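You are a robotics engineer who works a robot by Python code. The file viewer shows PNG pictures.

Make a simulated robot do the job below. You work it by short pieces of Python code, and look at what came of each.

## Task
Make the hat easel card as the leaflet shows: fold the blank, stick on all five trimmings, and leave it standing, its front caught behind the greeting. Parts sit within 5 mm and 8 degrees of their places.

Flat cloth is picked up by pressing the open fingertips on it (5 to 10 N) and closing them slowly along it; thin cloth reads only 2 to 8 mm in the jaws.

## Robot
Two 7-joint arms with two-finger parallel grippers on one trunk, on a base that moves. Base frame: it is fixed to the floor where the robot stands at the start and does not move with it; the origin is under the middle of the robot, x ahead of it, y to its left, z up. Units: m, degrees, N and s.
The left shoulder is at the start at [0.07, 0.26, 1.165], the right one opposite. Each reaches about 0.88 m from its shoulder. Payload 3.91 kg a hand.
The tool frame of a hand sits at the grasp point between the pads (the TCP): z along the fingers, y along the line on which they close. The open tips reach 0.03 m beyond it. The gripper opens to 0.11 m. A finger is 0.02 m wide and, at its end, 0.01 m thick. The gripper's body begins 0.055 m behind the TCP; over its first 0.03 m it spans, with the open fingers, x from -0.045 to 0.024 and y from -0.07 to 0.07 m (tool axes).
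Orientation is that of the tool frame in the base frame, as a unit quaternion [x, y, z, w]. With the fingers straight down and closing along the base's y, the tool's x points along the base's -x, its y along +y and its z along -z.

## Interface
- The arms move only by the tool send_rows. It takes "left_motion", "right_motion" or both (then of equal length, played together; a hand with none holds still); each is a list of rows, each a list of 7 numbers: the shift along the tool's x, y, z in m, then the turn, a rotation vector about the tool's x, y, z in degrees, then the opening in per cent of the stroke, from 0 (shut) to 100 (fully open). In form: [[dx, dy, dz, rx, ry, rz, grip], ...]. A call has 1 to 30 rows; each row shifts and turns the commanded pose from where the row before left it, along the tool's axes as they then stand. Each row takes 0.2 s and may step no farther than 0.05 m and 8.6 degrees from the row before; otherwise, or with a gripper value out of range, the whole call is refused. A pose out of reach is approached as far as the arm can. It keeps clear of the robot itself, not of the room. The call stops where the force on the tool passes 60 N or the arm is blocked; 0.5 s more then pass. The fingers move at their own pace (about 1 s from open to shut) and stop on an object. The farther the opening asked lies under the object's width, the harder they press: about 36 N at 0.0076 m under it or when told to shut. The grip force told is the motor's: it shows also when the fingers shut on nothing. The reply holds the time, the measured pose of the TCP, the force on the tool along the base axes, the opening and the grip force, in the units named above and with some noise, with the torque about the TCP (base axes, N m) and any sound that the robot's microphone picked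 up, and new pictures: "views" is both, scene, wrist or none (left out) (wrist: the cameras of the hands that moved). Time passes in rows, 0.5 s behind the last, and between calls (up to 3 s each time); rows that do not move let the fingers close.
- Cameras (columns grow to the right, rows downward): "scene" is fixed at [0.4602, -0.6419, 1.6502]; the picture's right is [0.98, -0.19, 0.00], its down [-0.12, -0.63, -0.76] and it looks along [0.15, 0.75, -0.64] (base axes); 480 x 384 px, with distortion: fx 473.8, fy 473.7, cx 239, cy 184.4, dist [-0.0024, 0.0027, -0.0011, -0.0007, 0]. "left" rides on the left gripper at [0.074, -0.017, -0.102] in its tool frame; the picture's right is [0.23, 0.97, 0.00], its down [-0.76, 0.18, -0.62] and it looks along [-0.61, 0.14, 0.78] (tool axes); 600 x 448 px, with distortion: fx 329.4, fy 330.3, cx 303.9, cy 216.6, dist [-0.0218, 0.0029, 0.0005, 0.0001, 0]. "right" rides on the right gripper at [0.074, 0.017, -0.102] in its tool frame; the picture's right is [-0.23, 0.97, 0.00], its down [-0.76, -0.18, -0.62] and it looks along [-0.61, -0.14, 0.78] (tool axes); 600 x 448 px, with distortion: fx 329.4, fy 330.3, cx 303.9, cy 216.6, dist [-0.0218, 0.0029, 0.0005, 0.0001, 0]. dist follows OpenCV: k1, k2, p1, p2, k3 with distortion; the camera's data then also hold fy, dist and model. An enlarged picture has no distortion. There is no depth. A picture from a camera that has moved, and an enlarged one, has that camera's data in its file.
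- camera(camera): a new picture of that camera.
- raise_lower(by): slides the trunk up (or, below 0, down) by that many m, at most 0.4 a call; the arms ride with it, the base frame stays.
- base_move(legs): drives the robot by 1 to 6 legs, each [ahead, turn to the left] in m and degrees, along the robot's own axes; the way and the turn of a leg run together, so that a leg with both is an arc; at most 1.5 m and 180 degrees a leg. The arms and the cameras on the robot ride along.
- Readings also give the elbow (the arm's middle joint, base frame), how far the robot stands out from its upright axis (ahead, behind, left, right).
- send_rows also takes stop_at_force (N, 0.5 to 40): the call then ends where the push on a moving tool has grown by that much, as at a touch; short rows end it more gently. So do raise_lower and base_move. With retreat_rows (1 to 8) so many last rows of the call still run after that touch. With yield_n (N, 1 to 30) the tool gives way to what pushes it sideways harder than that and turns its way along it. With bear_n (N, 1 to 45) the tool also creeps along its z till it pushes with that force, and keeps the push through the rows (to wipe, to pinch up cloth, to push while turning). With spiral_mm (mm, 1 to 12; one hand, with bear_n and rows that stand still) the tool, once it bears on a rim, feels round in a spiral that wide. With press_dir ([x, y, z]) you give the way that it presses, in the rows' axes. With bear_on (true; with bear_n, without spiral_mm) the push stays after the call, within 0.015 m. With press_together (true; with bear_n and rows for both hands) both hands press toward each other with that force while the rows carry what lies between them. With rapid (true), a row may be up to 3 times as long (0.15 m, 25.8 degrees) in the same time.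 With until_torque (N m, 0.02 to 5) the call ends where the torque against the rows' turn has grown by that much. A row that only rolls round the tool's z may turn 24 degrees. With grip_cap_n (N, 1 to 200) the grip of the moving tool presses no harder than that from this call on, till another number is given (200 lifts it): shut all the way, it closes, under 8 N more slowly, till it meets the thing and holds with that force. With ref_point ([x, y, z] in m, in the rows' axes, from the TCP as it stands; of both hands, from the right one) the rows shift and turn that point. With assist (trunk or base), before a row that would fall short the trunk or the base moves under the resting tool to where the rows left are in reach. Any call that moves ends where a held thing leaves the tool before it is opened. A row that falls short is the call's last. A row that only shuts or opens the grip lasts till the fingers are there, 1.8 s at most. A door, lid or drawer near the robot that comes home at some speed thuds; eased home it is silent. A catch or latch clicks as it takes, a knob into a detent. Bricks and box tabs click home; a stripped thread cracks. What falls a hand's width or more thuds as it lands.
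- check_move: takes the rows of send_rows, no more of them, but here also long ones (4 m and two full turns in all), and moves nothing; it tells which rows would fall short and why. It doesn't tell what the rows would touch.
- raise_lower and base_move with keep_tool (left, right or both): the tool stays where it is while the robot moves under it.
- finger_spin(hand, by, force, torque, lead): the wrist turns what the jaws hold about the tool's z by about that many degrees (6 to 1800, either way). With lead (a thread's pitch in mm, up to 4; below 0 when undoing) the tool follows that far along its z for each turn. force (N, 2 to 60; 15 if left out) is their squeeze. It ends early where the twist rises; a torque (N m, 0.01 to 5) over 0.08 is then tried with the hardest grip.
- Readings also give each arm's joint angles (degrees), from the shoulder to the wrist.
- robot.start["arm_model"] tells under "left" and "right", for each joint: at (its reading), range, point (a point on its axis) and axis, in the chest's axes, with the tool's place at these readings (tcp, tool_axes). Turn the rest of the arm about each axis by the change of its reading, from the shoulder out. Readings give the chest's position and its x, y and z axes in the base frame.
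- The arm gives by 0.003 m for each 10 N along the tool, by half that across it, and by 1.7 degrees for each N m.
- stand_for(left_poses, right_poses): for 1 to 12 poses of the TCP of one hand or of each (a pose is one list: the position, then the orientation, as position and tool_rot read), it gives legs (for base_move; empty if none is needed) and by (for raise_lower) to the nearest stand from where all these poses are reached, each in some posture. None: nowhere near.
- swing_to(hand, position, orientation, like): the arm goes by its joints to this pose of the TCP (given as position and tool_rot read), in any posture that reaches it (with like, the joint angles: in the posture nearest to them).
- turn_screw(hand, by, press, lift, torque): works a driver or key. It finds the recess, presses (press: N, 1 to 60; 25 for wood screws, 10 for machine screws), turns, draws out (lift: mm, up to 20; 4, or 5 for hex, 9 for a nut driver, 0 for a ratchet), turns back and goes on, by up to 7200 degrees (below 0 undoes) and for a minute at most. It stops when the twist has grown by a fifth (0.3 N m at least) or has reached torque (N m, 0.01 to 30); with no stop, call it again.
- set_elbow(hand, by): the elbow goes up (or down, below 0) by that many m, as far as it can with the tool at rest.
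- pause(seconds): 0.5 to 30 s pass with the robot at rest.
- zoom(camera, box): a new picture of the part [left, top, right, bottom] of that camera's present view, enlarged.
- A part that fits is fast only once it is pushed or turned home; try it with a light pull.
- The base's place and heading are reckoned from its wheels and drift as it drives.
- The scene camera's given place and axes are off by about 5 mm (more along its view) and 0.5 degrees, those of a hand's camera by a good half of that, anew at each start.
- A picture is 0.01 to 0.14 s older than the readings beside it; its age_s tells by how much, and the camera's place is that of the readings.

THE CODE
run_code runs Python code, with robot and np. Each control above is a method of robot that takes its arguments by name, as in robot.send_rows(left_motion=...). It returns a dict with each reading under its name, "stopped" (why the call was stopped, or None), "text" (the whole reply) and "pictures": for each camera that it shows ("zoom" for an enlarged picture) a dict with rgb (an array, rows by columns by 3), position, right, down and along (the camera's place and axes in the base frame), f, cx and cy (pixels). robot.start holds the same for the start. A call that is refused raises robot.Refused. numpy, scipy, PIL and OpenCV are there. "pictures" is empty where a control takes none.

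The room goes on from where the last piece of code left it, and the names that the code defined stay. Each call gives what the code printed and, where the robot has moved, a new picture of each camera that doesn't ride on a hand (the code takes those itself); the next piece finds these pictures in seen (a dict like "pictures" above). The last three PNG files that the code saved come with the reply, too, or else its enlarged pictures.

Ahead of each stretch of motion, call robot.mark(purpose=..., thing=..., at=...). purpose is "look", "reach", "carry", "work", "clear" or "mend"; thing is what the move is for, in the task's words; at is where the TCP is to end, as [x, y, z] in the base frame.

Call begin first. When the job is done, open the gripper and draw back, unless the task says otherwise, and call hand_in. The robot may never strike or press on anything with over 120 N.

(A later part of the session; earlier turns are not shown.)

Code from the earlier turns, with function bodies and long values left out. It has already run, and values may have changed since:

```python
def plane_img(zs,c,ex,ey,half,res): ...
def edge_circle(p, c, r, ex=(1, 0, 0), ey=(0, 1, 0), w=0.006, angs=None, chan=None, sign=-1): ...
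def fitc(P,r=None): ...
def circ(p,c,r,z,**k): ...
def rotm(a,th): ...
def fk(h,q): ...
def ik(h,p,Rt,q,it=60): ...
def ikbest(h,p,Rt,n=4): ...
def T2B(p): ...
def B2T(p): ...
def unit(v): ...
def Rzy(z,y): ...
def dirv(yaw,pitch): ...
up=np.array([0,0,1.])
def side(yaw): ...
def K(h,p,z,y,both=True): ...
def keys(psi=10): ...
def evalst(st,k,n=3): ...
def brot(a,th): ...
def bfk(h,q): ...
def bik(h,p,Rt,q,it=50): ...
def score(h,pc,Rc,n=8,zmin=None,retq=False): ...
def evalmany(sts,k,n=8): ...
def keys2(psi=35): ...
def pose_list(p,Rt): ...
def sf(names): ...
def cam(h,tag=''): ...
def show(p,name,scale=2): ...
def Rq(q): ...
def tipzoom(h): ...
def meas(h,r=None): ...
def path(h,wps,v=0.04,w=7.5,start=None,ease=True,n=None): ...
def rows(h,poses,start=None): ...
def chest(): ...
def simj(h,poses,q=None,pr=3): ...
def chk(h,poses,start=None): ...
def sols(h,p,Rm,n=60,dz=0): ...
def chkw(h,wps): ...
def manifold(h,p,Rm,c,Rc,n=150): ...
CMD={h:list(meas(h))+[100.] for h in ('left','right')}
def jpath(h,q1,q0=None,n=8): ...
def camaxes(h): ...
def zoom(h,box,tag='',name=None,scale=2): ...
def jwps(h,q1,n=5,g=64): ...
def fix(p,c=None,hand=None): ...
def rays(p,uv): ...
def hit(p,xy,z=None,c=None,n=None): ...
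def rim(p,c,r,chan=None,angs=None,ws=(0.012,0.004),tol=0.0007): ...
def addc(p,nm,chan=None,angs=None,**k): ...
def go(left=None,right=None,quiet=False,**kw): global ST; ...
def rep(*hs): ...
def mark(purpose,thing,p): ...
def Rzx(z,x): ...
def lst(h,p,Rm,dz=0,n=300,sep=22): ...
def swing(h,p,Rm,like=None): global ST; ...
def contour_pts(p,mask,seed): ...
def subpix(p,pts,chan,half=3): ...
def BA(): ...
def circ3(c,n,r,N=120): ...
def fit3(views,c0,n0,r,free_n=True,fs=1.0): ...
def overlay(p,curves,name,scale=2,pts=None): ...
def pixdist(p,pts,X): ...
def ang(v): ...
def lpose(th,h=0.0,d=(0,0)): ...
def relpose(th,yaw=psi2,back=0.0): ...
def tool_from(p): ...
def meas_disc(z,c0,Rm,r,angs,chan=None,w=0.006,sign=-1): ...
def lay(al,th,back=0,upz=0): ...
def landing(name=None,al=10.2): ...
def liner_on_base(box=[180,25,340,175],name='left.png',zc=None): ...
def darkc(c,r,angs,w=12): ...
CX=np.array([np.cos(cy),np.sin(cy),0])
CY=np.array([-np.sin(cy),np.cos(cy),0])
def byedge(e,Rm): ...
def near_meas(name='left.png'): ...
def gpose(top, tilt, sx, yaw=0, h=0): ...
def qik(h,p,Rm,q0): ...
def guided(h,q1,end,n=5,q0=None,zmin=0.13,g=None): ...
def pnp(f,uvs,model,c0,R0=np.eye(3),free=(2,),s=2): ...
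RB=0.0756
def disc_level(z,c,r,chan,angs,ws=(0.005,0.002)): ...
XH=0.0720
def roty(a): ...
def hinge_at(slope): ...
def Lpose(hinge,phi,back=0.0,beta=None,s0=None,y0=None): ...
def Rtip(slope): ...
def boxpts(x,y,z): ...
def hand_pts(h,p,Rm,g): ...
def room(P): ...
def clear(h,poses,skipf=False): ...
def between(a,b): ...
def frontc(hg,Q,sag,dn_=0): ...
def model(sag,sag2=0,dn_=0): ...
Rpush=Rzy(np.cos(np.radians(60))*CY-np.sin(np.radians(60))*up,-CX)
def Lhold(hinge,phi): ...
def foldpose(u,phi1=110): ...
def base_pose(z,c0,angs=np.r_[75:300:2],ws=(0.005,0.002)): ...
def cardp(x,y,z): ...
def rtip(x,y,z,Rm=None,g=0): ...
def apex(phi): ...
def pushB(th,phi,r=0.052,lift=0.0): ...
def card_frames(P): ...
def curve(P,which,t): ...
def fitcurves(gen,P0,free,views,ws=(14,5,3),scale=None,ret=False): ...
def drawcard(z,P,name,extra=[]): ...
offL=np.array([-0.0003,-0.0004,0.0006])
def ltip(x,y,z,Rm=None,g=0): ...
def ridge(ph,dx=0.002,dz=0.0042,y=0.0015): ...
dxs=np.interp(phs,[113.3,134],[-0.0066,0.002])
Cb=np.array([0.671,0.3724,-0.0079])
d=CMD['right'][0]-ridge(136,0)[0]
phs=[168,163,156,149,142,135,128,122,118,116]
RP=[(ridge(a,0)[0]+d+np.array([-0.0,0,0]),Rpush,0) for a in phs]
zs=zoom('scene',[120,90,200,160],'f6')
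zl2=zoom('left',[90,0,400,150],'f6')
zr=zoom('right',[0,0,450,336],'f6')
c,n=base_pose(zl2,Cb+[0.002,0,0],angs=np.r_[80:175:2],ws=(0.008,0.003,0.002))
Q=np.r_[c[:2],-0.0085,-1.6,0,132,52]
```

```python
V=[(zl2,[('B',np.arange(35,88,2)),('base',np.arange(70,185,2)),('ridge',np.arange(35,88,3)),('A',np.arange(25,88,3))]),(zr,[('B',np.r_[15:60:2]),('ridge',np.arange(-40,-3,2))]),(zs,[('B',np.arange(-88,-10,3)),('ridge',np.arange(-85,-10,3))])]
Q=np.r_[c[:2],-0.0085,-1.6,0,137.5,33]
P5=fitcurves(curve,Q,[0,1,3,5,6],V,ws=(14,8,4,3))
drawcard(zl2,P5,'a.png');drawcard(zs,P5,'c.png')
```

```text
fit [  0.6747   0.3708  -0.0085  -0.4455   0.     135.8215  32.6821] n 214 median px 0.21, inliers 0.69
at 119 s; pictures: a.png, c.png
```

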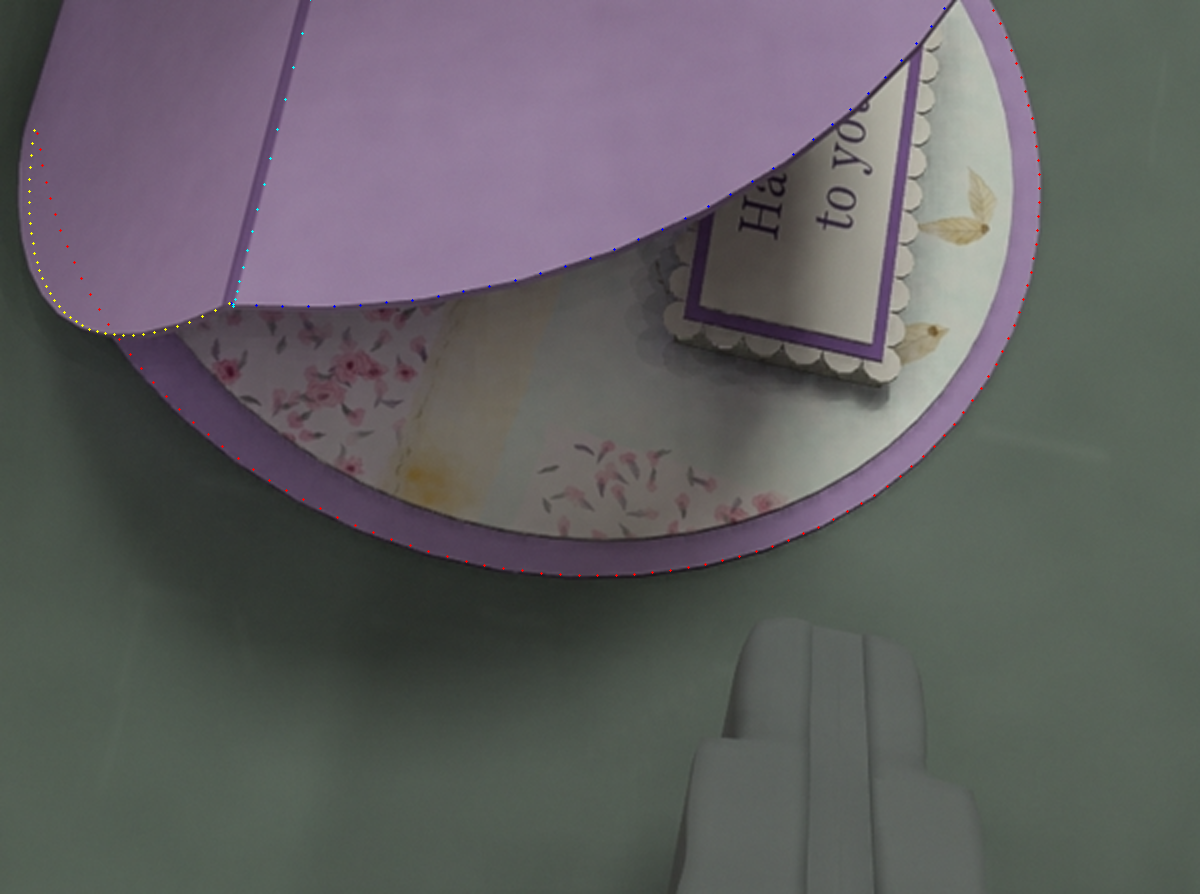

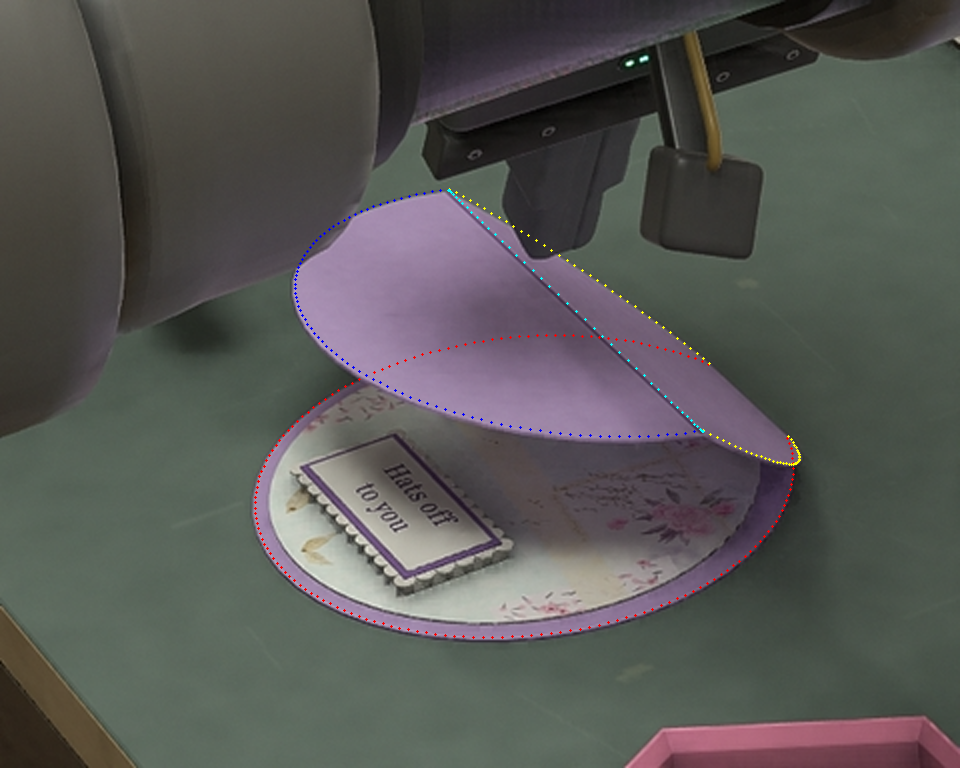

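```python
def setcard(P):
    global Cb,CX,CY
    Cb=np.array([P[0],P[1],-0.0079]);y=np.radians(P[3]);CX=np.array([np.cos(y),np.sin(y),0]);CY=np.array([-np.sin(y),np.cos(y),0])
P5[3]=-0.9;setcard(P5)
def dxz(t): return CX*np.cos(np.radians(t))+up*np.sin(np.radians(t))
def LA(phg,at,yt,beta=30,dx=0,dz=0,g=0):
    a=dxz(phg);z=-CY*np.cos(np.radians(beta))-a*np.sin(np.radians(beta));Rm=Rzy(z,dxz(phg+90))
    tip=cardp(XH+dx+0.0013,yt,dz-0.0006)+at*a;return tip-0.03*Rm[:,2]-offL,Rm,g
def panel_pts(P,which,st=0.002):
    F_=card_frames(P);u,v=np.meshgrid(np.arange(0,RB+1e-9,st),np.arange(-RB,RB,st));ok=(u**2+v**2<=RB**2)
    if which=='A': ok&=u<=XH
    t=np.radians(np.arange(-90,91,1));u=np.r_[u[ok],np.minimum(RB*np.cos(t),XH if which=='A' else 1)];v=np.r_[v[ok],RB*np.sin(t)]
    return F_['m']+u[:,None]*(-F_['a'] if which=='A' else F_['b'])+v[:,None]*F_['ey']
def ingap(pose,X,off=offL):
    p,Rm,g=pose;T=(X-(p+off))@Rm;ok=(np.abs(T[:,0])<0.012)&(T[:,2]<0.031)&(T[:,2]>-0.055)&(np.abs(T[:,1])<0.035)
    return (round(T[ok,1].min()*1000,1),round(T[ok,1].max()*1000,1),int(ok.sum())) if ok.any() else None
A5=panel_pts(P5,'A');B5=panel_pts(P5,'B')
for phg,at,yt,dx in [(122,0.028,0.054,-0.010),(122,0.028,0.054,-0.008),(124,0.029,0.054,-0.007),(122,0.027,0.052,-0.009)]:
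    ps=LA(phg,at,yt,dx=dx,g=17);print(phg,at,yt,dx,'A',ingap(ps,A5),'B',ingap(ps,B5),clear('left',[ps]))
for phg,at in [(118,0.033),(112,0.033),(124,0.033)]:
    ps=LA(phg,at,0.054,g=3);Q=P5.copy();Q[5]=phg+3;Q[6]=120;print(phg,'A',ingap(ps,panel_pts(Q,'A')),'B',ingap(ps,panel_pts(Q,'B')),clear('left',[ps]))
```

```text
122 0.028 0.054 -0.01 A (np.float64(-1.6), np.float64(6.7), 140) B None {'f-table': (5, 0), 'h-table': (3, 0), 'h-rack': (10, 0), 'w-rack': (13, 0)}
122 0.028 0.054 -0.008 A (np.float64(0.1), np.float64(8.4), 134) B None {'f-table': (5, 0), 'h-table': (3, 0), 'h-rack': (10, 0), 'w-rack': (13, 0)}
124 0.029 0.054 -0.007 A (np.float64(0.2), np.float64(7.3), 134) B None {'f-table': (5, 0), 'h-table': (1, 0), 'h-rack': (9, 0), 'w-rack': (13, 0)}
122 0.027 0.052 -0.009 A (np.float64(-1.2), np.float64(7.5), 154) B None {'f-table': (4, 0), 'h-table': (2, 0), 'h-rack': (9, 0), 'w-rack': (15, 0)}
118 A (np.float64(2.4), np.float64(4.2), 130) B (np.float64(31.7), np.float64(34.7), 6) {'f-table': (15, 0), 'h-table': (13, 0), 'h-rack': (15, 0), 'w-rack': (9, 0)}
112 A (np.float64(2.5), np.float64(4.2), 130) B (np.float64(31.8), np.float64(34.7), 6) {'f-table': (17, 0), 'h-table': (23, 0), 'h-rack': (15, 0), 'w-rack': (8, 0)}
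124 A (np.float64(2.3), np.float64(4.1), 129) B (np.float64(31.6), np.float64(34.6), 4) {'f-table': (12, 0), 'h-table': (4, 0), 'h-rack': (12, 0), 'w-rack': (13, 0)}
at 119 s; pictures: none, as the robot has not moved
```

```python
for phg,at,yt,dx,be in [(117,0.028,0.054,-0.016,33),(117,0.027,0.053,-0.016,33),(118,0.028,0.054,-0.015,34),(116,0.027,0.053,-0.017,32)]:
    ps=LA(phg,at,yt,be,dx=dx,g=17);print(phg,at,yt,dx,'A',ingap(ps,A5),'B',ingap(ps,B5),clear('left',[ps]))
    p2=LA(phg-3,at+0.005,yt,be,dx=-0.012,g=3);Q=P5.copy();Q[0]-=0.012;Q[5]=phg;Q[6]=122;print('    A',ingap(p2,panel_pts(Q,'A')),'B',ingap(p2,panel_pts(Q,'B')),clear('left',[p2]))
    F_=card_frames(Q);T=(panel_pts(Q,'A')-(p2[0]+offL))@p2[1];ok=(np.abs(T[:,0])<0.011)&(T[:,2]<0.03);aa=(panel_pts(Q,'A')[ok]-F_['h'])@F_['a'];print('    a range',aa.min().round(4),aa.max().round(4))
```

```text
117 0.028 0.054 -0.016 A (np.float64(-4.5), np.float64(8.0), 165) B None {'f-table': (7, 0), 'h-table': (14, 0), 'h-rack': (23, 0), 'w-rack': (22, 0)}
    A (np.float64(2.5), np.float64(4.3), 136) B (np.float64(25.1), np.float64(35.0), 22) {'f-table': (16, 0), 'h-table': (24, 0), 'h-rack': (24, 0), 'w-rack': (20, 0)}
    a range 0.0255 0.0576
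117 0.027 0.053 -0.016 A (np.float64(-5.2), np.float64(8.0), 173) B None {'f-table': (6, 0), 'h-table': (14, 0), 'h-rack': (22, 0), 'w-rack': (22, 0)}
    A (np.float64(2.4), np.float64(4.3), 142) B (np.float64(26.1), np.float64(35.0), 18) {'f-table': (15, 0), 'h-table': (23, 0), 'h-rack': (24, 0), 'w-rack': (20, 0)}
    a range 0.024 0.0576
118 0.028 0.054 -0.015 A (np.float64(-4.0), np.float64(7.9), 165) B None {'f-table': (7, 0), 'h-table': (14, 0), 'h-rack': (24, 0), 'w-rack': (24, 0)}
    A (np.float64(2.5), np.float64(4.3), 138) B (np.float64(24.1), np.float64(35.0), 25) {'f-table': (16, 0), 'h-table': (23, 0), 'h-rack': (26, 0), 'w-rack': (23, 0)}
    a range 0.0255 0.0589
116 0.027 0.053 -0.017 A (np.float64(-5.5), np.float64(8.1), 171) B None {'f-table': (7, 0), 'h-table': (14, 0), 'h-rack': (21, 0), 'w-rack': (19, 0)}
    A (np.float64(2.4), np.float64(4.3), 138) B (np.float64(27.2), np.float64(35.0), 17) {'f-table': (16, 0), 'h-table': (23, 0), 'h-rack': (21, 0), 'w-rack': (17, 0)}
    a range 0.024 0.0576
at 119 s; pictures: none, as the robot has not moved
```

```python
INS=LA(117,0.028,0.054,33,dx=-0.0172,g=18)
PRE=(INS[0]-0.034*INS[1][:,2],INS[1],18)
LP=path('left',[PRE],v=0.025,w=6)
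def shift(ps,dx): return (ps[0]+dx*CX,ps[1],ps[2])
r0=CMD['right'][0]
RW=shift(pushB(152,119,lift=0.008),-0.012)
RP=path('right',[((r0+RW[0])/2+[0,0,0.008],Rpush,0),RW],n=len(LP))
ALL=np.vstack([A5,B5])
def dist_card(h,poses,X):
    out=[]
    for ps in poses:
        H=np.vstack(list(hand_pts(h,*ps).values()));out.append(round(np.linalg.norm(H[:,None]-X[None,::3],axis=2).min()*1000))
    return out
print(len(LP),dist_card('left',LP,ALL),dist_card('right',RP,ALL),clear('left',LP+[INS]),between(INS,RW))
print(chk('left',LP+[INS]),chk('right',RP))
```

```text
6 [33, 22, 11, 5, 7, 3] [22, 28, 34, 37, 38, 37] {'f-table': (7, 6), 'h-table': (14, 6), 'h-rack': (21, 5), 'w-rack': (22, 6)} 86
every row is in reach every row is in reach
at 119 s; pictures: scene
```

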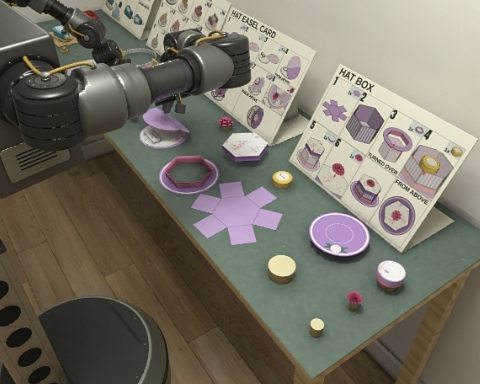

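```python
PRE=(INS[0]-0.043*INS[1][:,2],INS[1],18)
LP=path('left',[PRE],v=0.022,w=6)
RP=path('right',[((r0+RW[0])/2+[0,0,0.008],Rpush,0),RW],n=len(LP))
print(len(LP),dist_card('left',LP,ALL))
mark('reach','blank: upper panel of the front',INS[0])
go(left=LP,right=RP)
zl=zoom('left',[150,0,520,276],'f7');zr=zoom('right',[0,0,600,448],'f7')
V=[(zl,[('B',np.arange(35,88,2)),('base',np.arange(70,185,2)),('ridge',np.arange(35,88,3)),('A',np.arange(25,88,3))]),(zr,[('B',np.r_[-60:-10:2,15:60:2]),('ridge',np.arange(-40,-3,2))])]
P6=fitcurves(curve,P5,[0,1,3,5,6],V,ws=(8,4,3))
drawcard(zl,P6,'a.png');drawcard(zr,P6,'b.png')
print(ingap(INS,panel_pts(P6,'A')))
```

```text
6 [33, 23, 14, 11, 10, 9]
left p [0.704  0.4849 0.0501] err mm [ 1.9 -1.2 -1.2] deg [ 0.1  0.  -0.2] F [ 0.4  0.4 -0.4] gap 0.0199 grip 0.2 
   q [77.3, 50.7, -120.4, 87.5, -1.2, 33.7, -153.1] elbow [0.45 0.76 0.35]
right p [0.6622 0.3709 0.1204] err mm [0.5 0.4 0.1] deg [-0.   0.  -0.1] F [ 0.2 -0.4 -0.7] gap 0.0 grip 27.5 
   q [86.9, 0.4, -100.3, 90.6, -49.9, -6.9, 95.7] elbow [0.67 0.01 0.4 ]
["left joints allow a turn about the tool's z of: [30.0, -360.0]", "right joints allow a turn about the tool's z of: [90.0, -290.0]"]
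fit [  0.6751   0.3716  -0.0085  -1.51     0.     136.6779  31.5197] n 144 median px 0.36, inliers 0.84
(np.float64(-5.7), np.float64(7.7), 175)
at 122 s; pictures: scene, a.png, b.png
```

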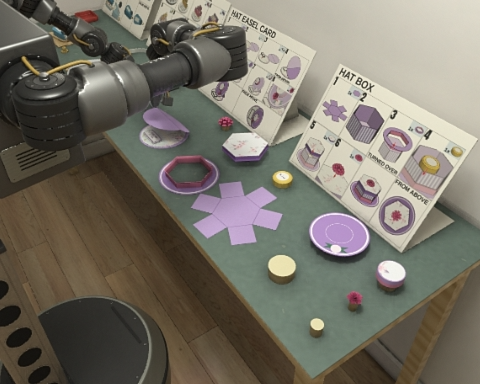

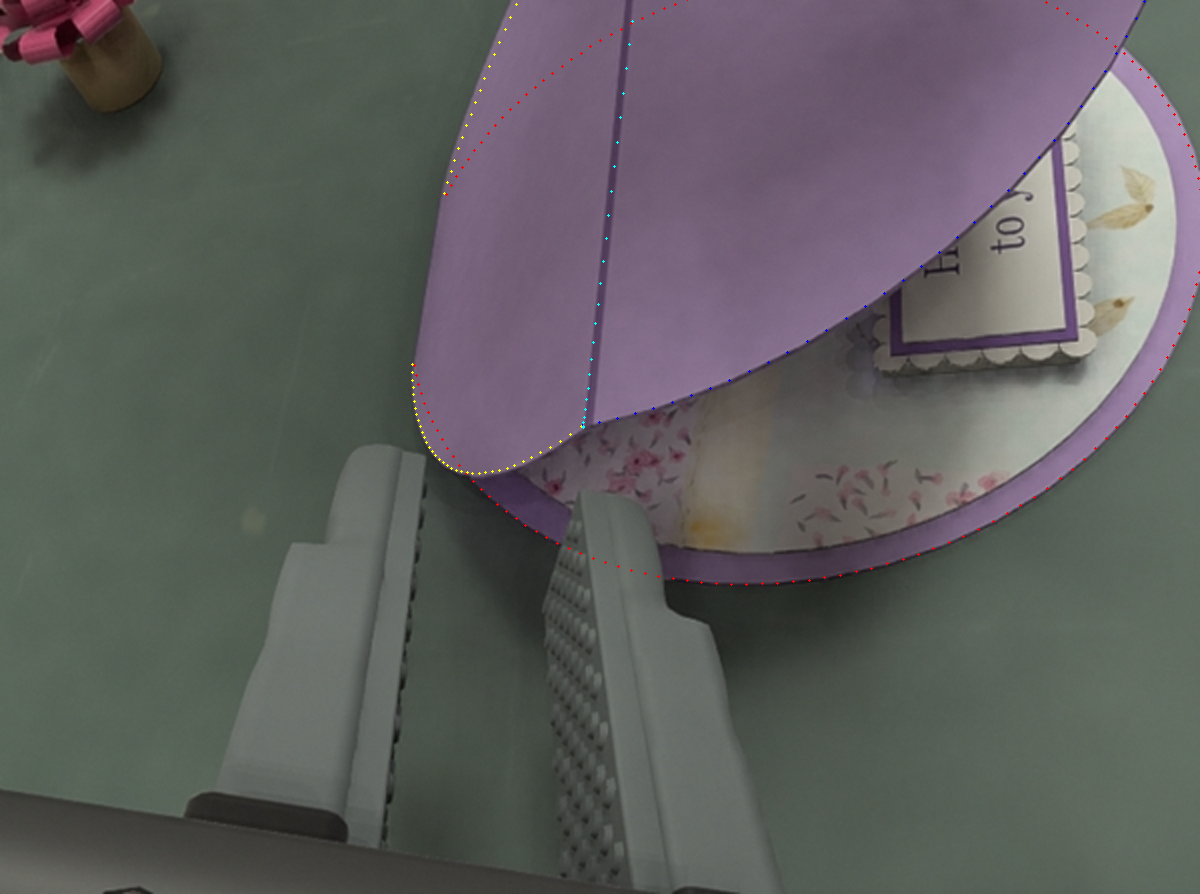

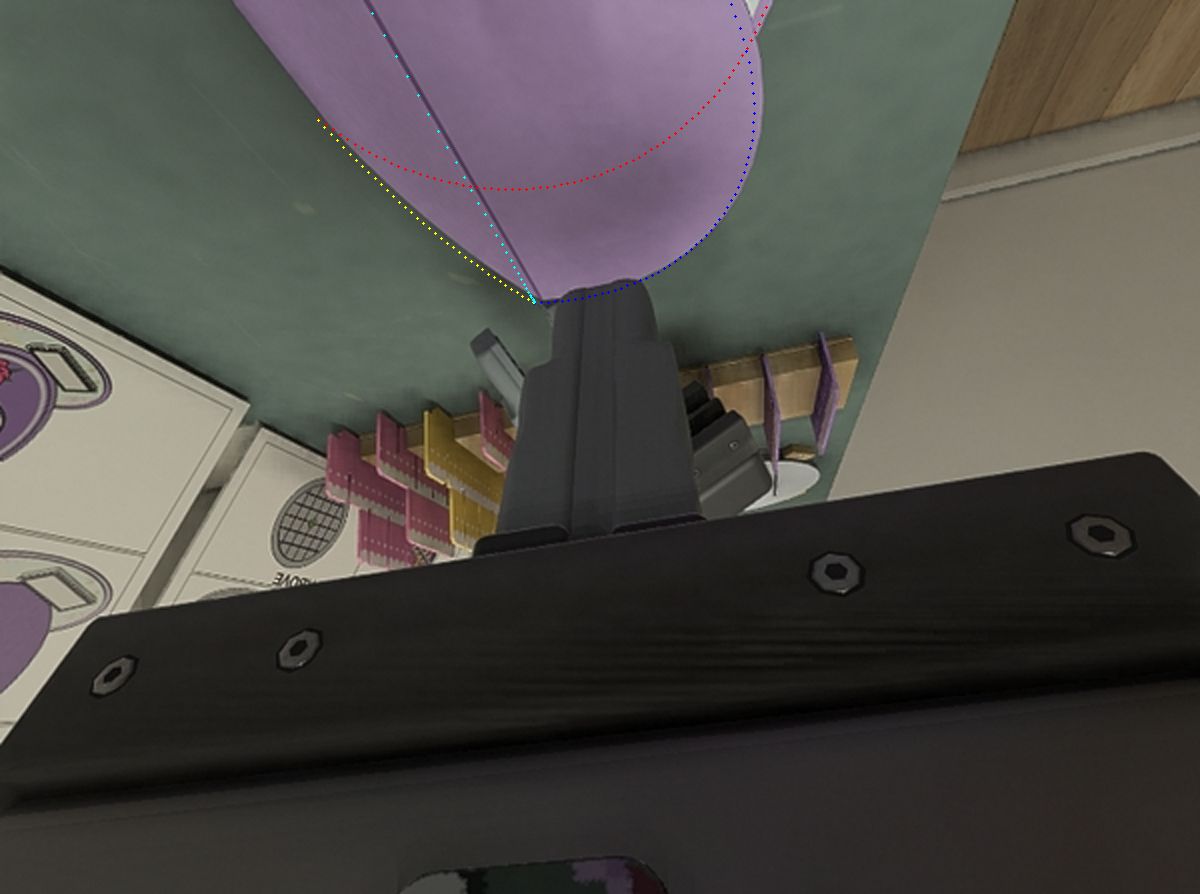

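```python
INS=LA(117,0.028,0.0545,33,dx=-0.018,g=18)
GD=LA(115,0.033,0.0545,33,dx=-0.013,g=3.5)
LP=path('left',[INS],n=5)
L2=path('left',[GD],start=INS,n=6,ease=False)
LP+=[(p,Rm,g) for (p,Rm,_),g in zip(L2,(18,14,14,10.5,7,3.5))]+[GD]
mark('work','fold the blank: hold the upper panel up',GD[0])
go(left=LP,stop_at_force=6)
zl=zoom('left',[200,0,570,276],'f8');zr=zoom('right',[0,0,600,448],'f8');zs=zoom('scene',[120,85,200,155],'f8')
Q=P6.copy();Q[0]-=0.013;Q[5]=118
drawcard(zl,Q,'a.png');drawcard(zr,Q,'b.png');drawcard(zs,Q,'c.png')
```

```text
left p [0.7159 0.4499 0.036 ] err mm [ 0.2 -0.4  0.4] deg [-0.1  0.  -0.2] F [-0.2 -0.   0.6] gap 0.004 grip 0.0 
   q [75.0, 45.6, -118.7, 85.2, -1.4, 31.5, -150.4] elbow [0.47 0.73 0.33]
["left joints allow a turn about the tool's z of: [30.0, -360.0]"]
at 125 s; pictures: scene, a.png, b.png, c.png
```

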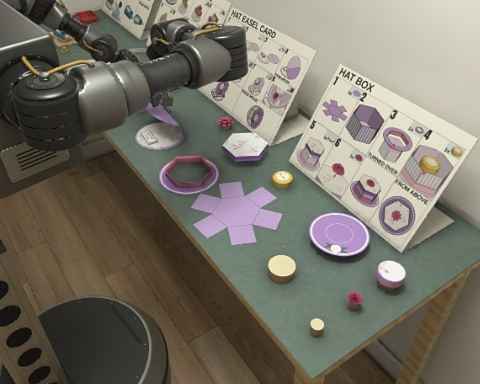

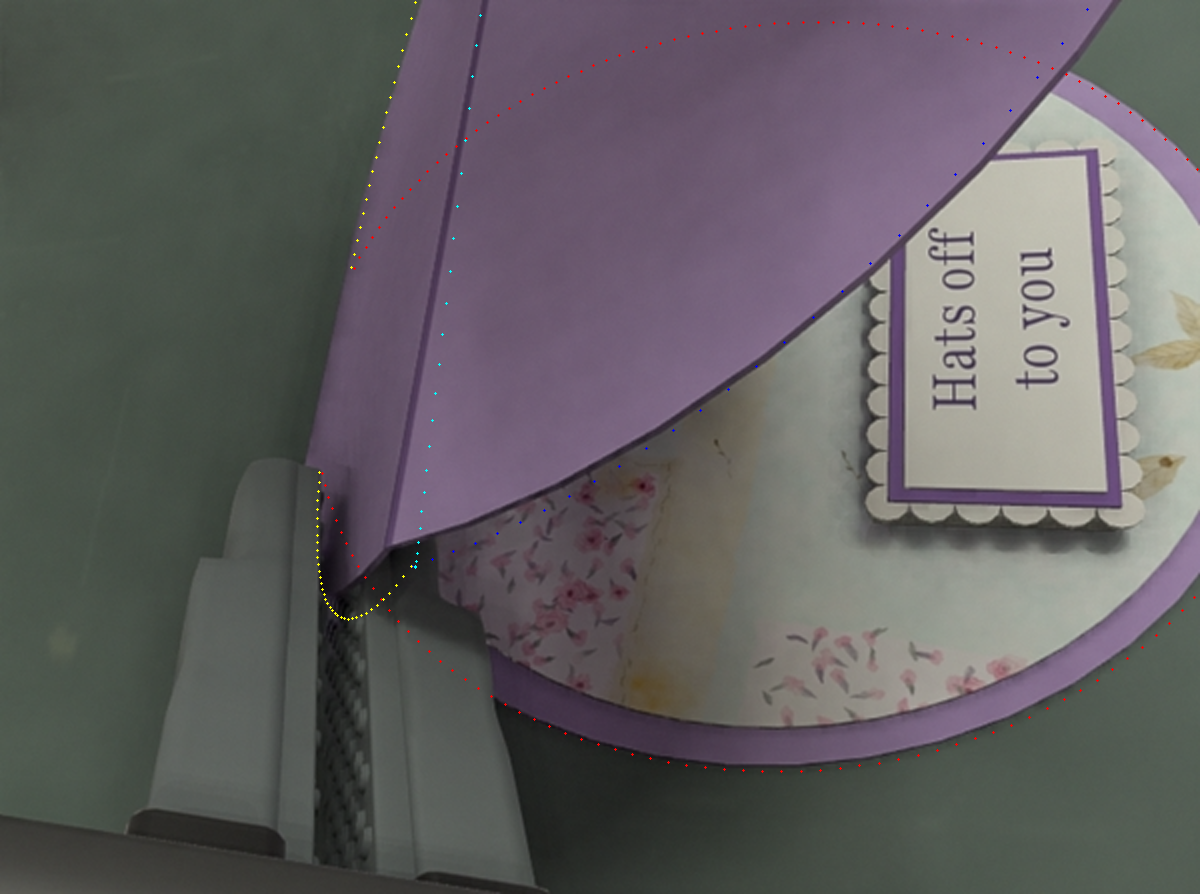

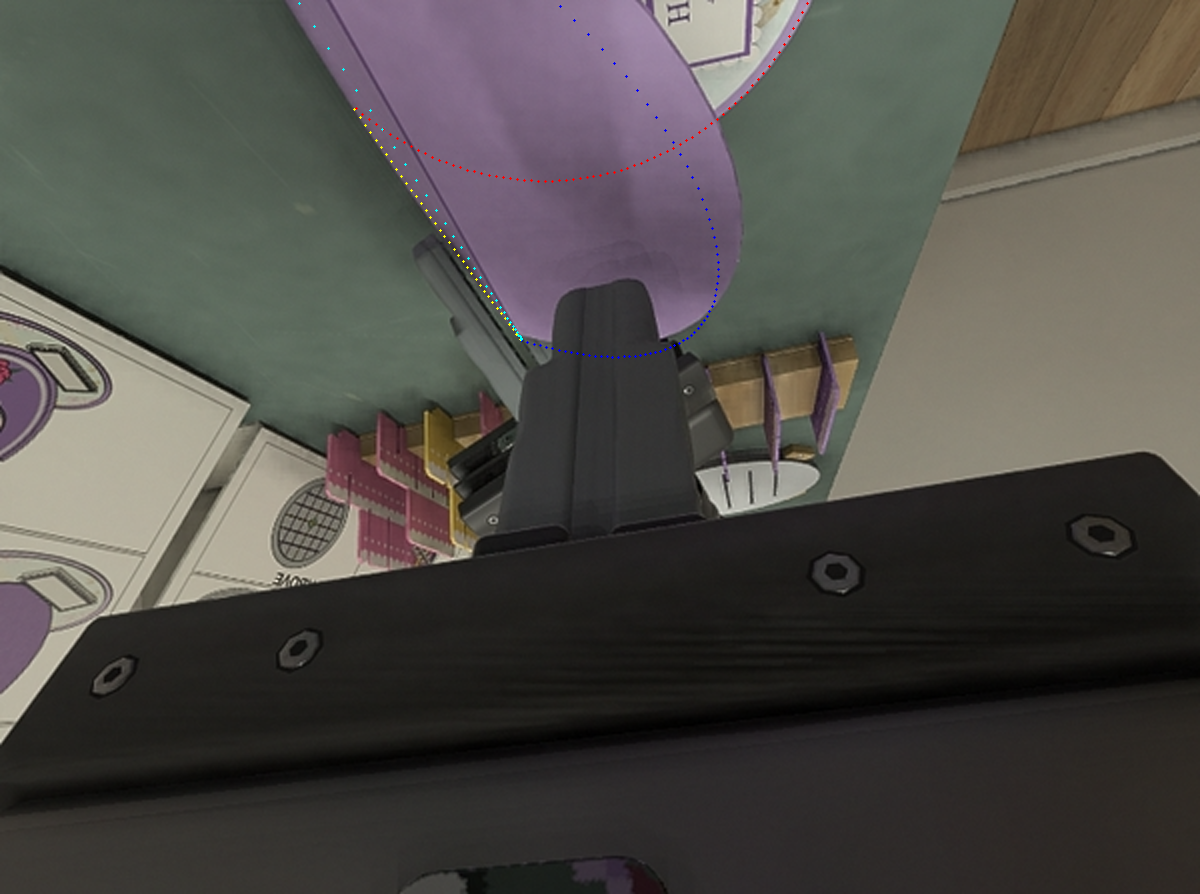

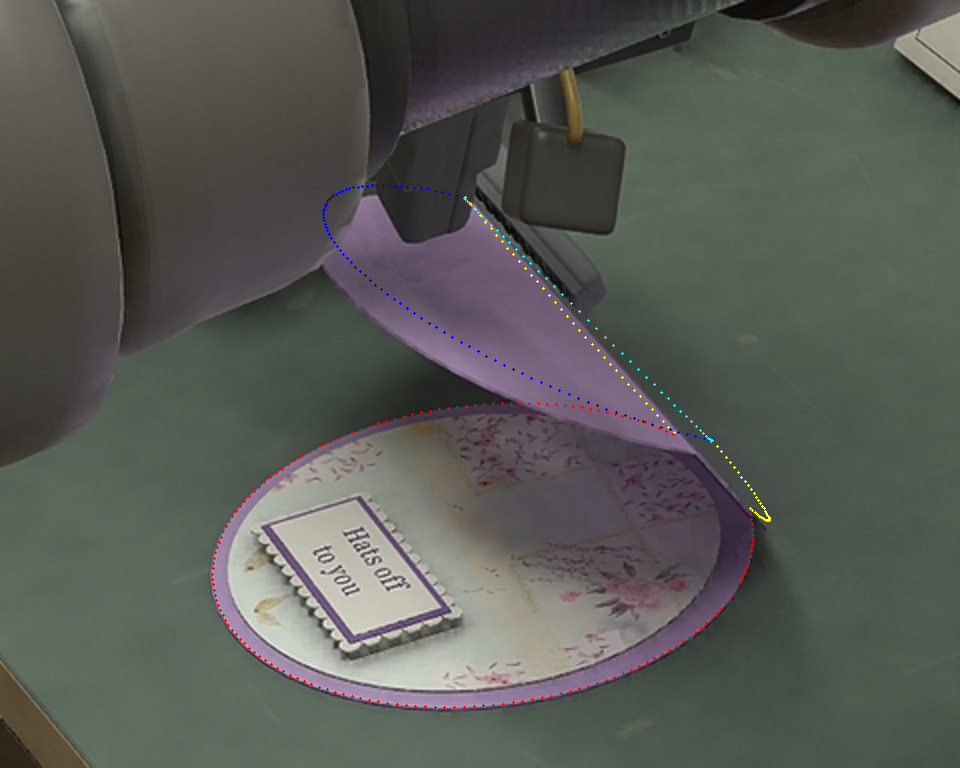

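```python
V=[(zl,[('B',np.arange(40,88,2)),('base',np.arange(90,160,2)),('ridge',np.arange(15,88,3))]),(zr,[('B',np.r_[-40:20:2]),('ridge',np.arange(-20,30,2))]),(zs,[('B',np.arange(-88,-10,3)),('base',np.arange(130,320,3))])]
Q=P6.copy();Q[0]-=0.013;Q[3]=-4.5;Q[5]=121;Q[6]=31.5
P7=fitcurves(curve,Q,[0,1,3,5,6],V,ws=(14,8,4,3))
drawcard(zl,P7,'a.png');drawcard(zr,P7,'b.png')
print(ingap(GD,panel_pts(P7,'A')))
```

```text
fit [  0.6617   0.3711  -0.0085  -6.5415   0.     120.5941  31.9423] n 215 median px 0.82, inliers 0.59
(np.float64(-1.2), np.float64(1.0), 98)
at 125 s; pictures: a.png, b.png
```

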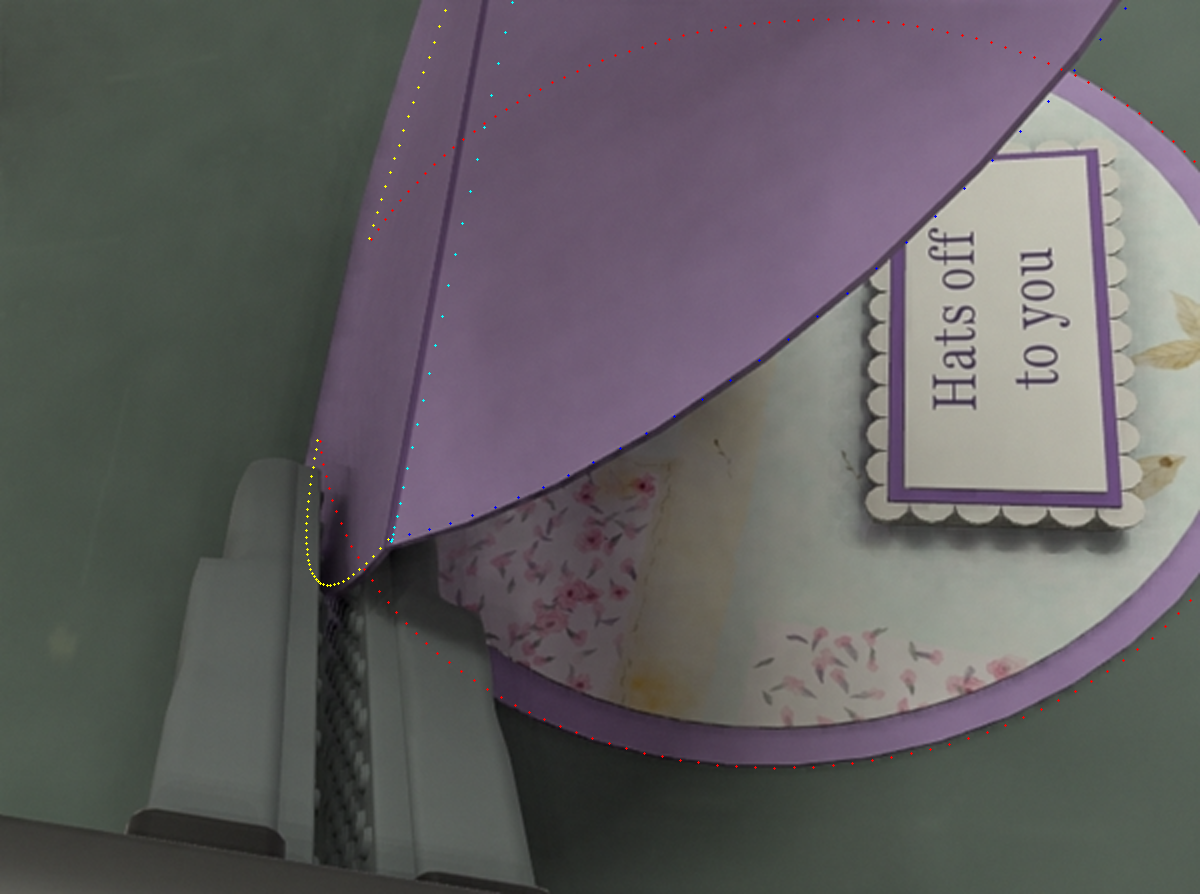

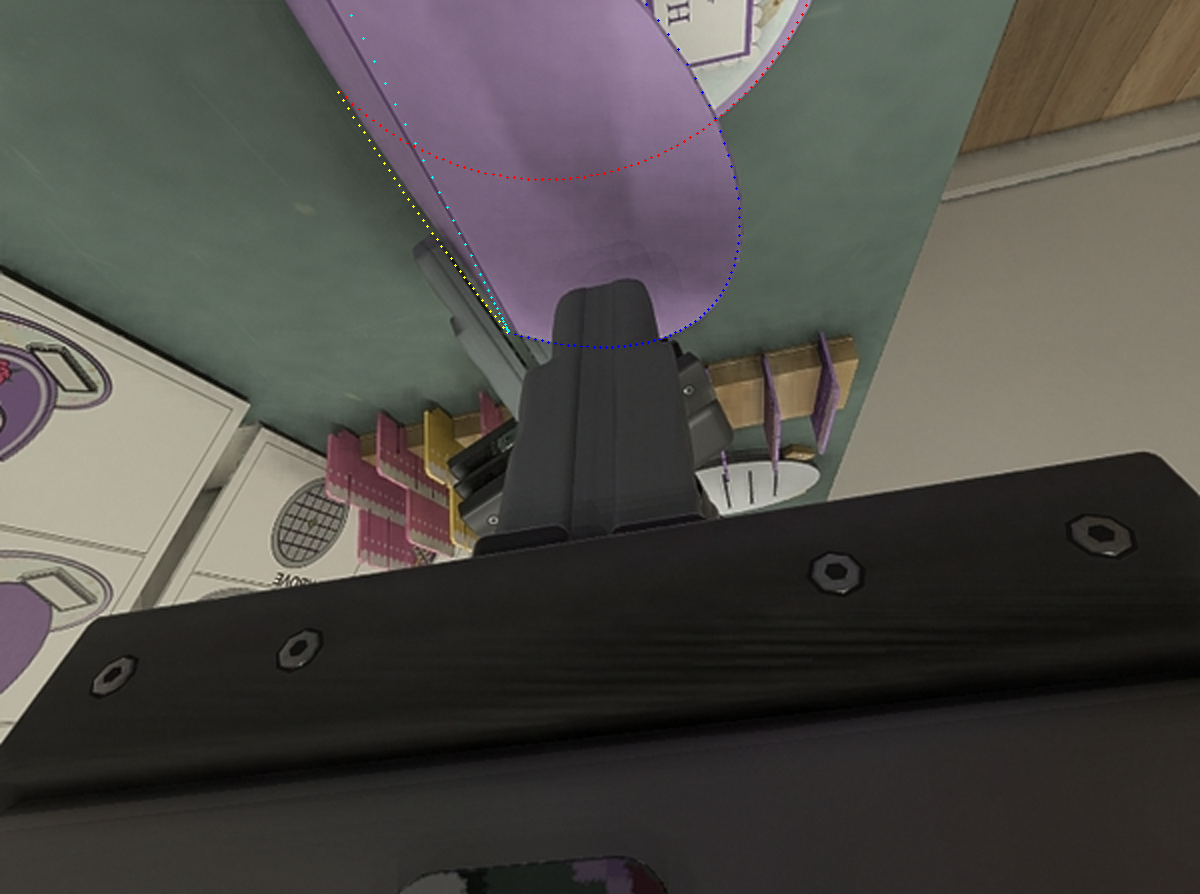

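```python
p,Rm,_=CMD['left']
LP=[(p+[0,0,0.0007],Rm,0),(p+[0,0,0.0016],Rm,0),(p+[0,0,0.002],Rm,0),(p+[0,0,0.002],Rm,0)]
go(left=LP)
zl=zoom('left',[200,0,570,276],'f9');zr=zoom('right',[0,0,600,448],'f9');zs=zoom('scene',[120,85,200,155],'f9')
V=[(zl,[('B',np.arange(40,88,2)),('base',np.arange(90,160,2)),('ridge',np.arange(15,88,3))]),(zr,[('B',np.r_[-40:20:2]),('ridge',np.arange(-20,30,2))]),(zs,[('B',np.arange(-88,-10,3)),('base',np.arange(130,320,3))])]
Q=P6.copy();Q[0]-=0.013;Q[3]=-1.5;Q[5]=115;Q[6]=31.5
P7=fitcurves(curve,Q,[0,1,3,5,6],V,ws=(14,8,4,3))
drawcard(zl,P7,'a.png');drawcard(zr,P7,'b.png');drawcard(zs,P7,'c.png')
print(ingap(CMD['left'],panel_pts(P7,'A')))
```

```text
left p [0.7167 0.45   0.0369] err mm [ 1.  -0.2 -0.7] deg [-0.1  0.  -0.2] F [0.5 0.3 0.3] gap 0.0003 grip 35.7 
   q [75.1, 45.7, -118.7, 85.3, -1.5, 31.5, -150.4] elbow [0.48 0.73 0.33]
["left joints allow a turn about the tool's z of: [30.0, -360.0]"]
fit [  0.6642   0.3716  -0.0085  -2.157    0.     115.5548  35.1686] n 204 median px 1.14, inliers 0.43
(np.float64(-1.2), np.float64(-0.8), 141)
at 126 s; pictures: scene, a.png, b.png, c.png
```

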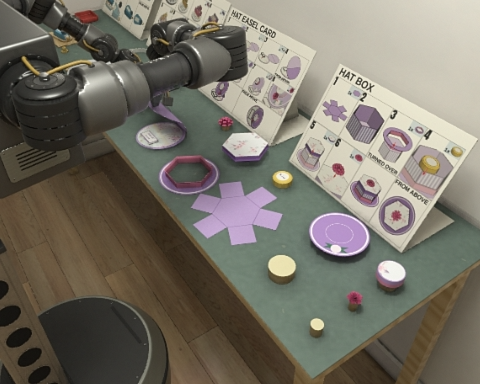

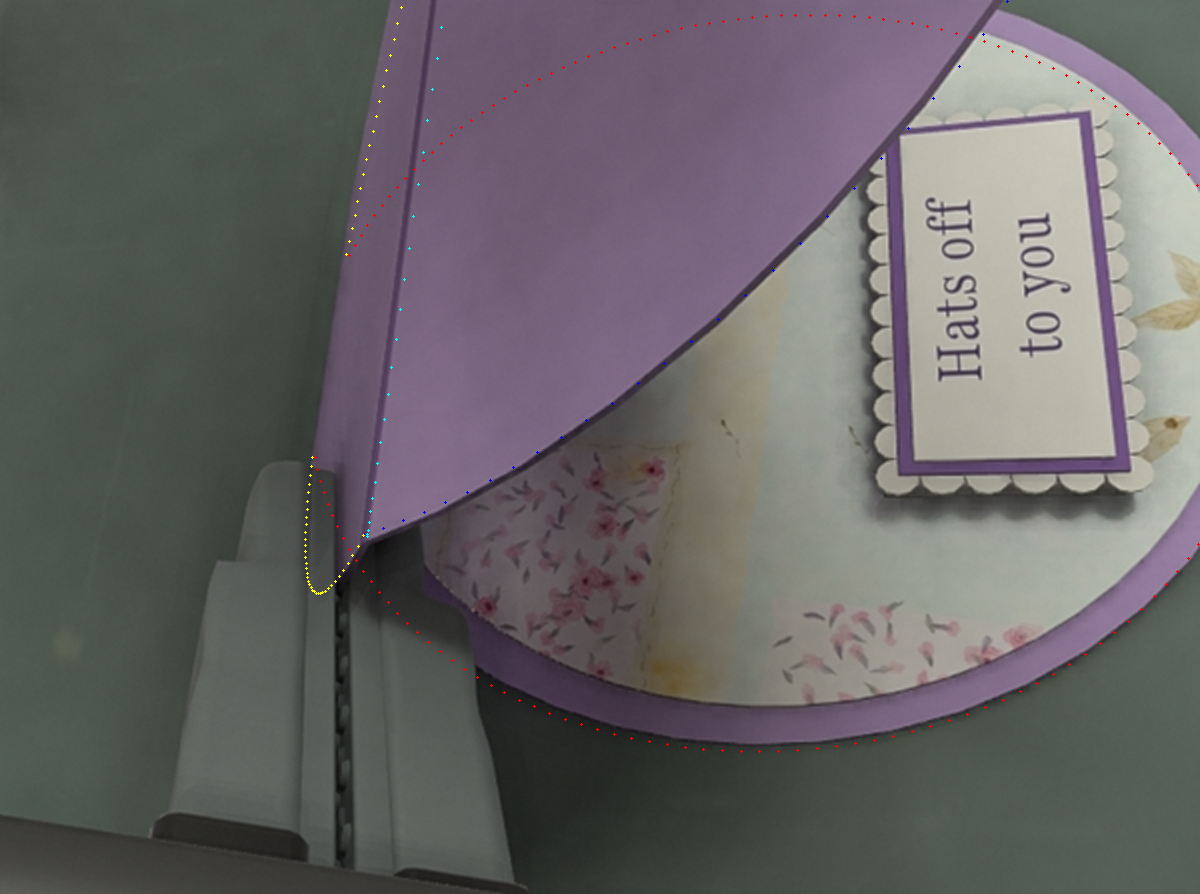

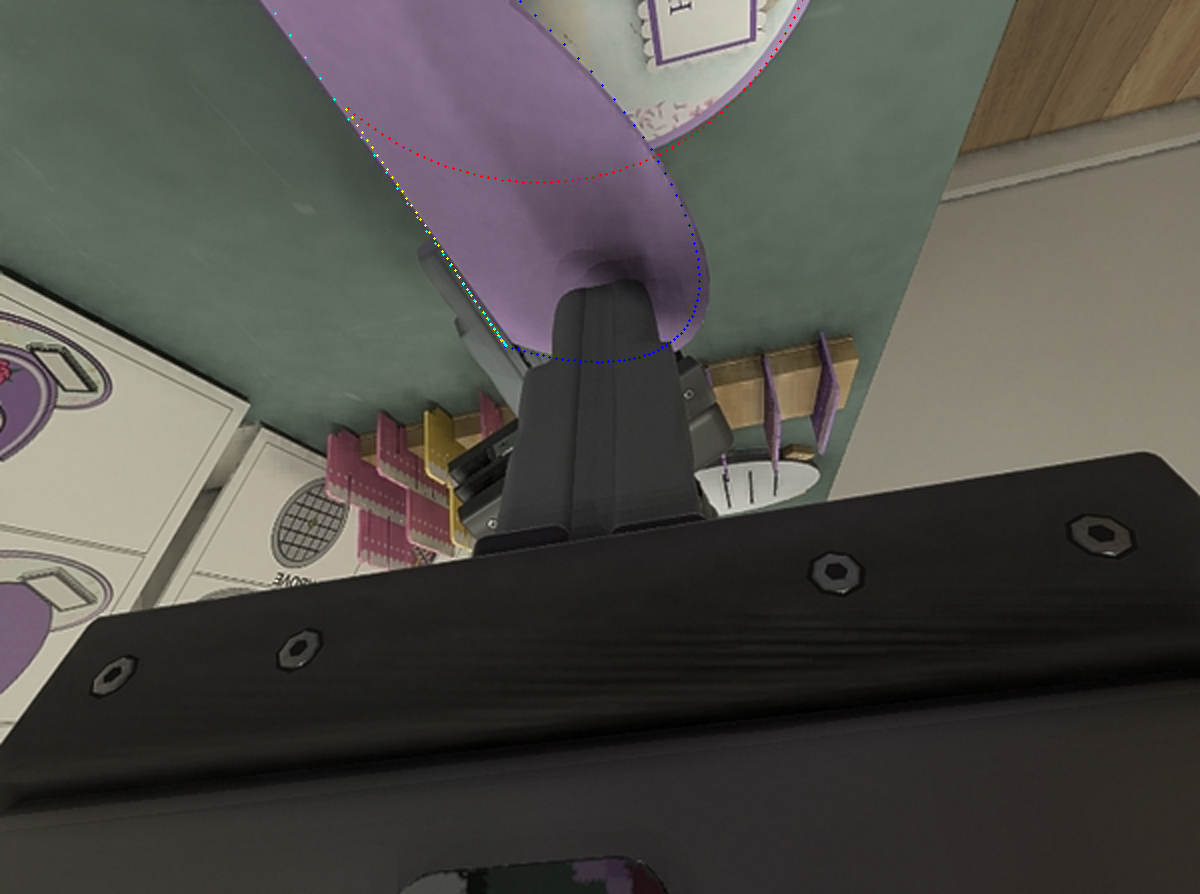

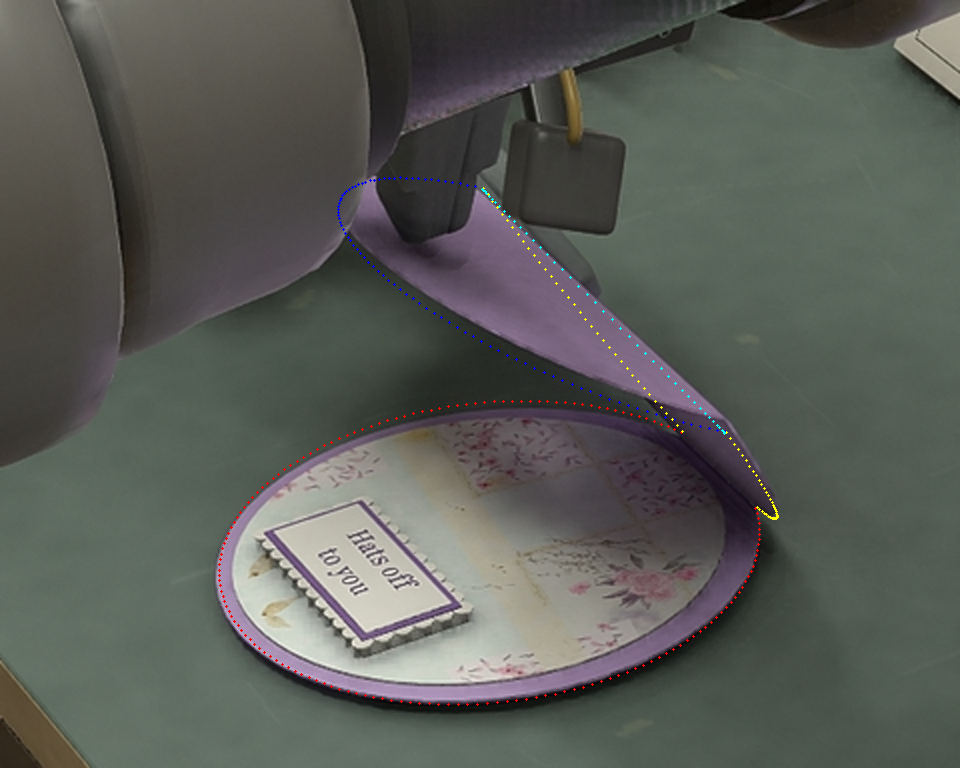

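```python
def card_frames(P):
    """P: x,y,z,yaw,slope,phi,psi[,roll]"""
    y=np.radians(P[3]);ex=np.array([np.cos(y),np.sin(y),0]);ey=np.array([-np.sin(y),np.cos(y),0]);ez=up
    if len(P)>7:
        r=np.radians(P[7]);ey,ez=ey*np.cos(r)+up*np.sin(r),up*np.cos(r)-ey*np.sin(r)
    d=lambda t:ex*np.cos(np.radians(t))+ez*np.sin(np.radians(t))
    c=np.array(P[:3]);b0=d(P[4]);h=c+XH*b0;a=d(P[4]+P[5]);m=h+XH*a;b=d(P[4]+P[5]+P[6])
    return dict(c=c,ex=b0,ey=ey,h=h,a=a,m=m,b=b,nb=np.cross(ey,b),na=np.cross(ey,a))
V=[(zl,[('B',np.arange(40,88,2)),('base',np.r_[90:150:2,215:235:2]),('ridge',np.arange(15,88,3))]),(zr,[('B',np.r_[-40:20:2]),('ridge',np.arange(-20,30,2)),('base',np.arange(130,175,3))]),(zs,[('B',np.arange(-88,-10,3)),('base',np.arange(60,320,3)),('ridge',np.arange(-88,0,3))])]
Q=np.r_[0.664,0.369,-0.005,-1,0,115,32,-2.5]
P7=fitcurves(curve,Q,[0,1,2,3,4,5,6,7],V,ws=(10,6,4,3))
drawcard(zl,P7,'a.png');drawcard(zr,P7,'b.png');drawcard(zs,P7,'c.png')
F_=card_frames(P7);bp=curve(P7,'base',np.arange(0,360,30));print(bp[:,2].round(4));print(F_['na'],CMD['left'][1][:,1],ingap(CMD['left'],panel_pts(P7,'A')))
```

```text
fit [  0.6624   0.3698  -0.0077  -1.6338  -0.4714 113.8358  36.8261  -1.5138] n 268 median px 0.21, inliers 0.82
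[-0.0084 -0.0093 -0.0098 -0.0097 -0.0091 -0.0082 -0.0071 -0.0062 -0.0057 -0.0057 -0.0063 -0.0073]
[ 0.9179 -0.0157  0.3964] [-0.9062  0.0142 -0.4226] (np.float64(-0.6), np.float64(0.5), 141)
at 126 s; pictures: a.png, b.png, c.png
```

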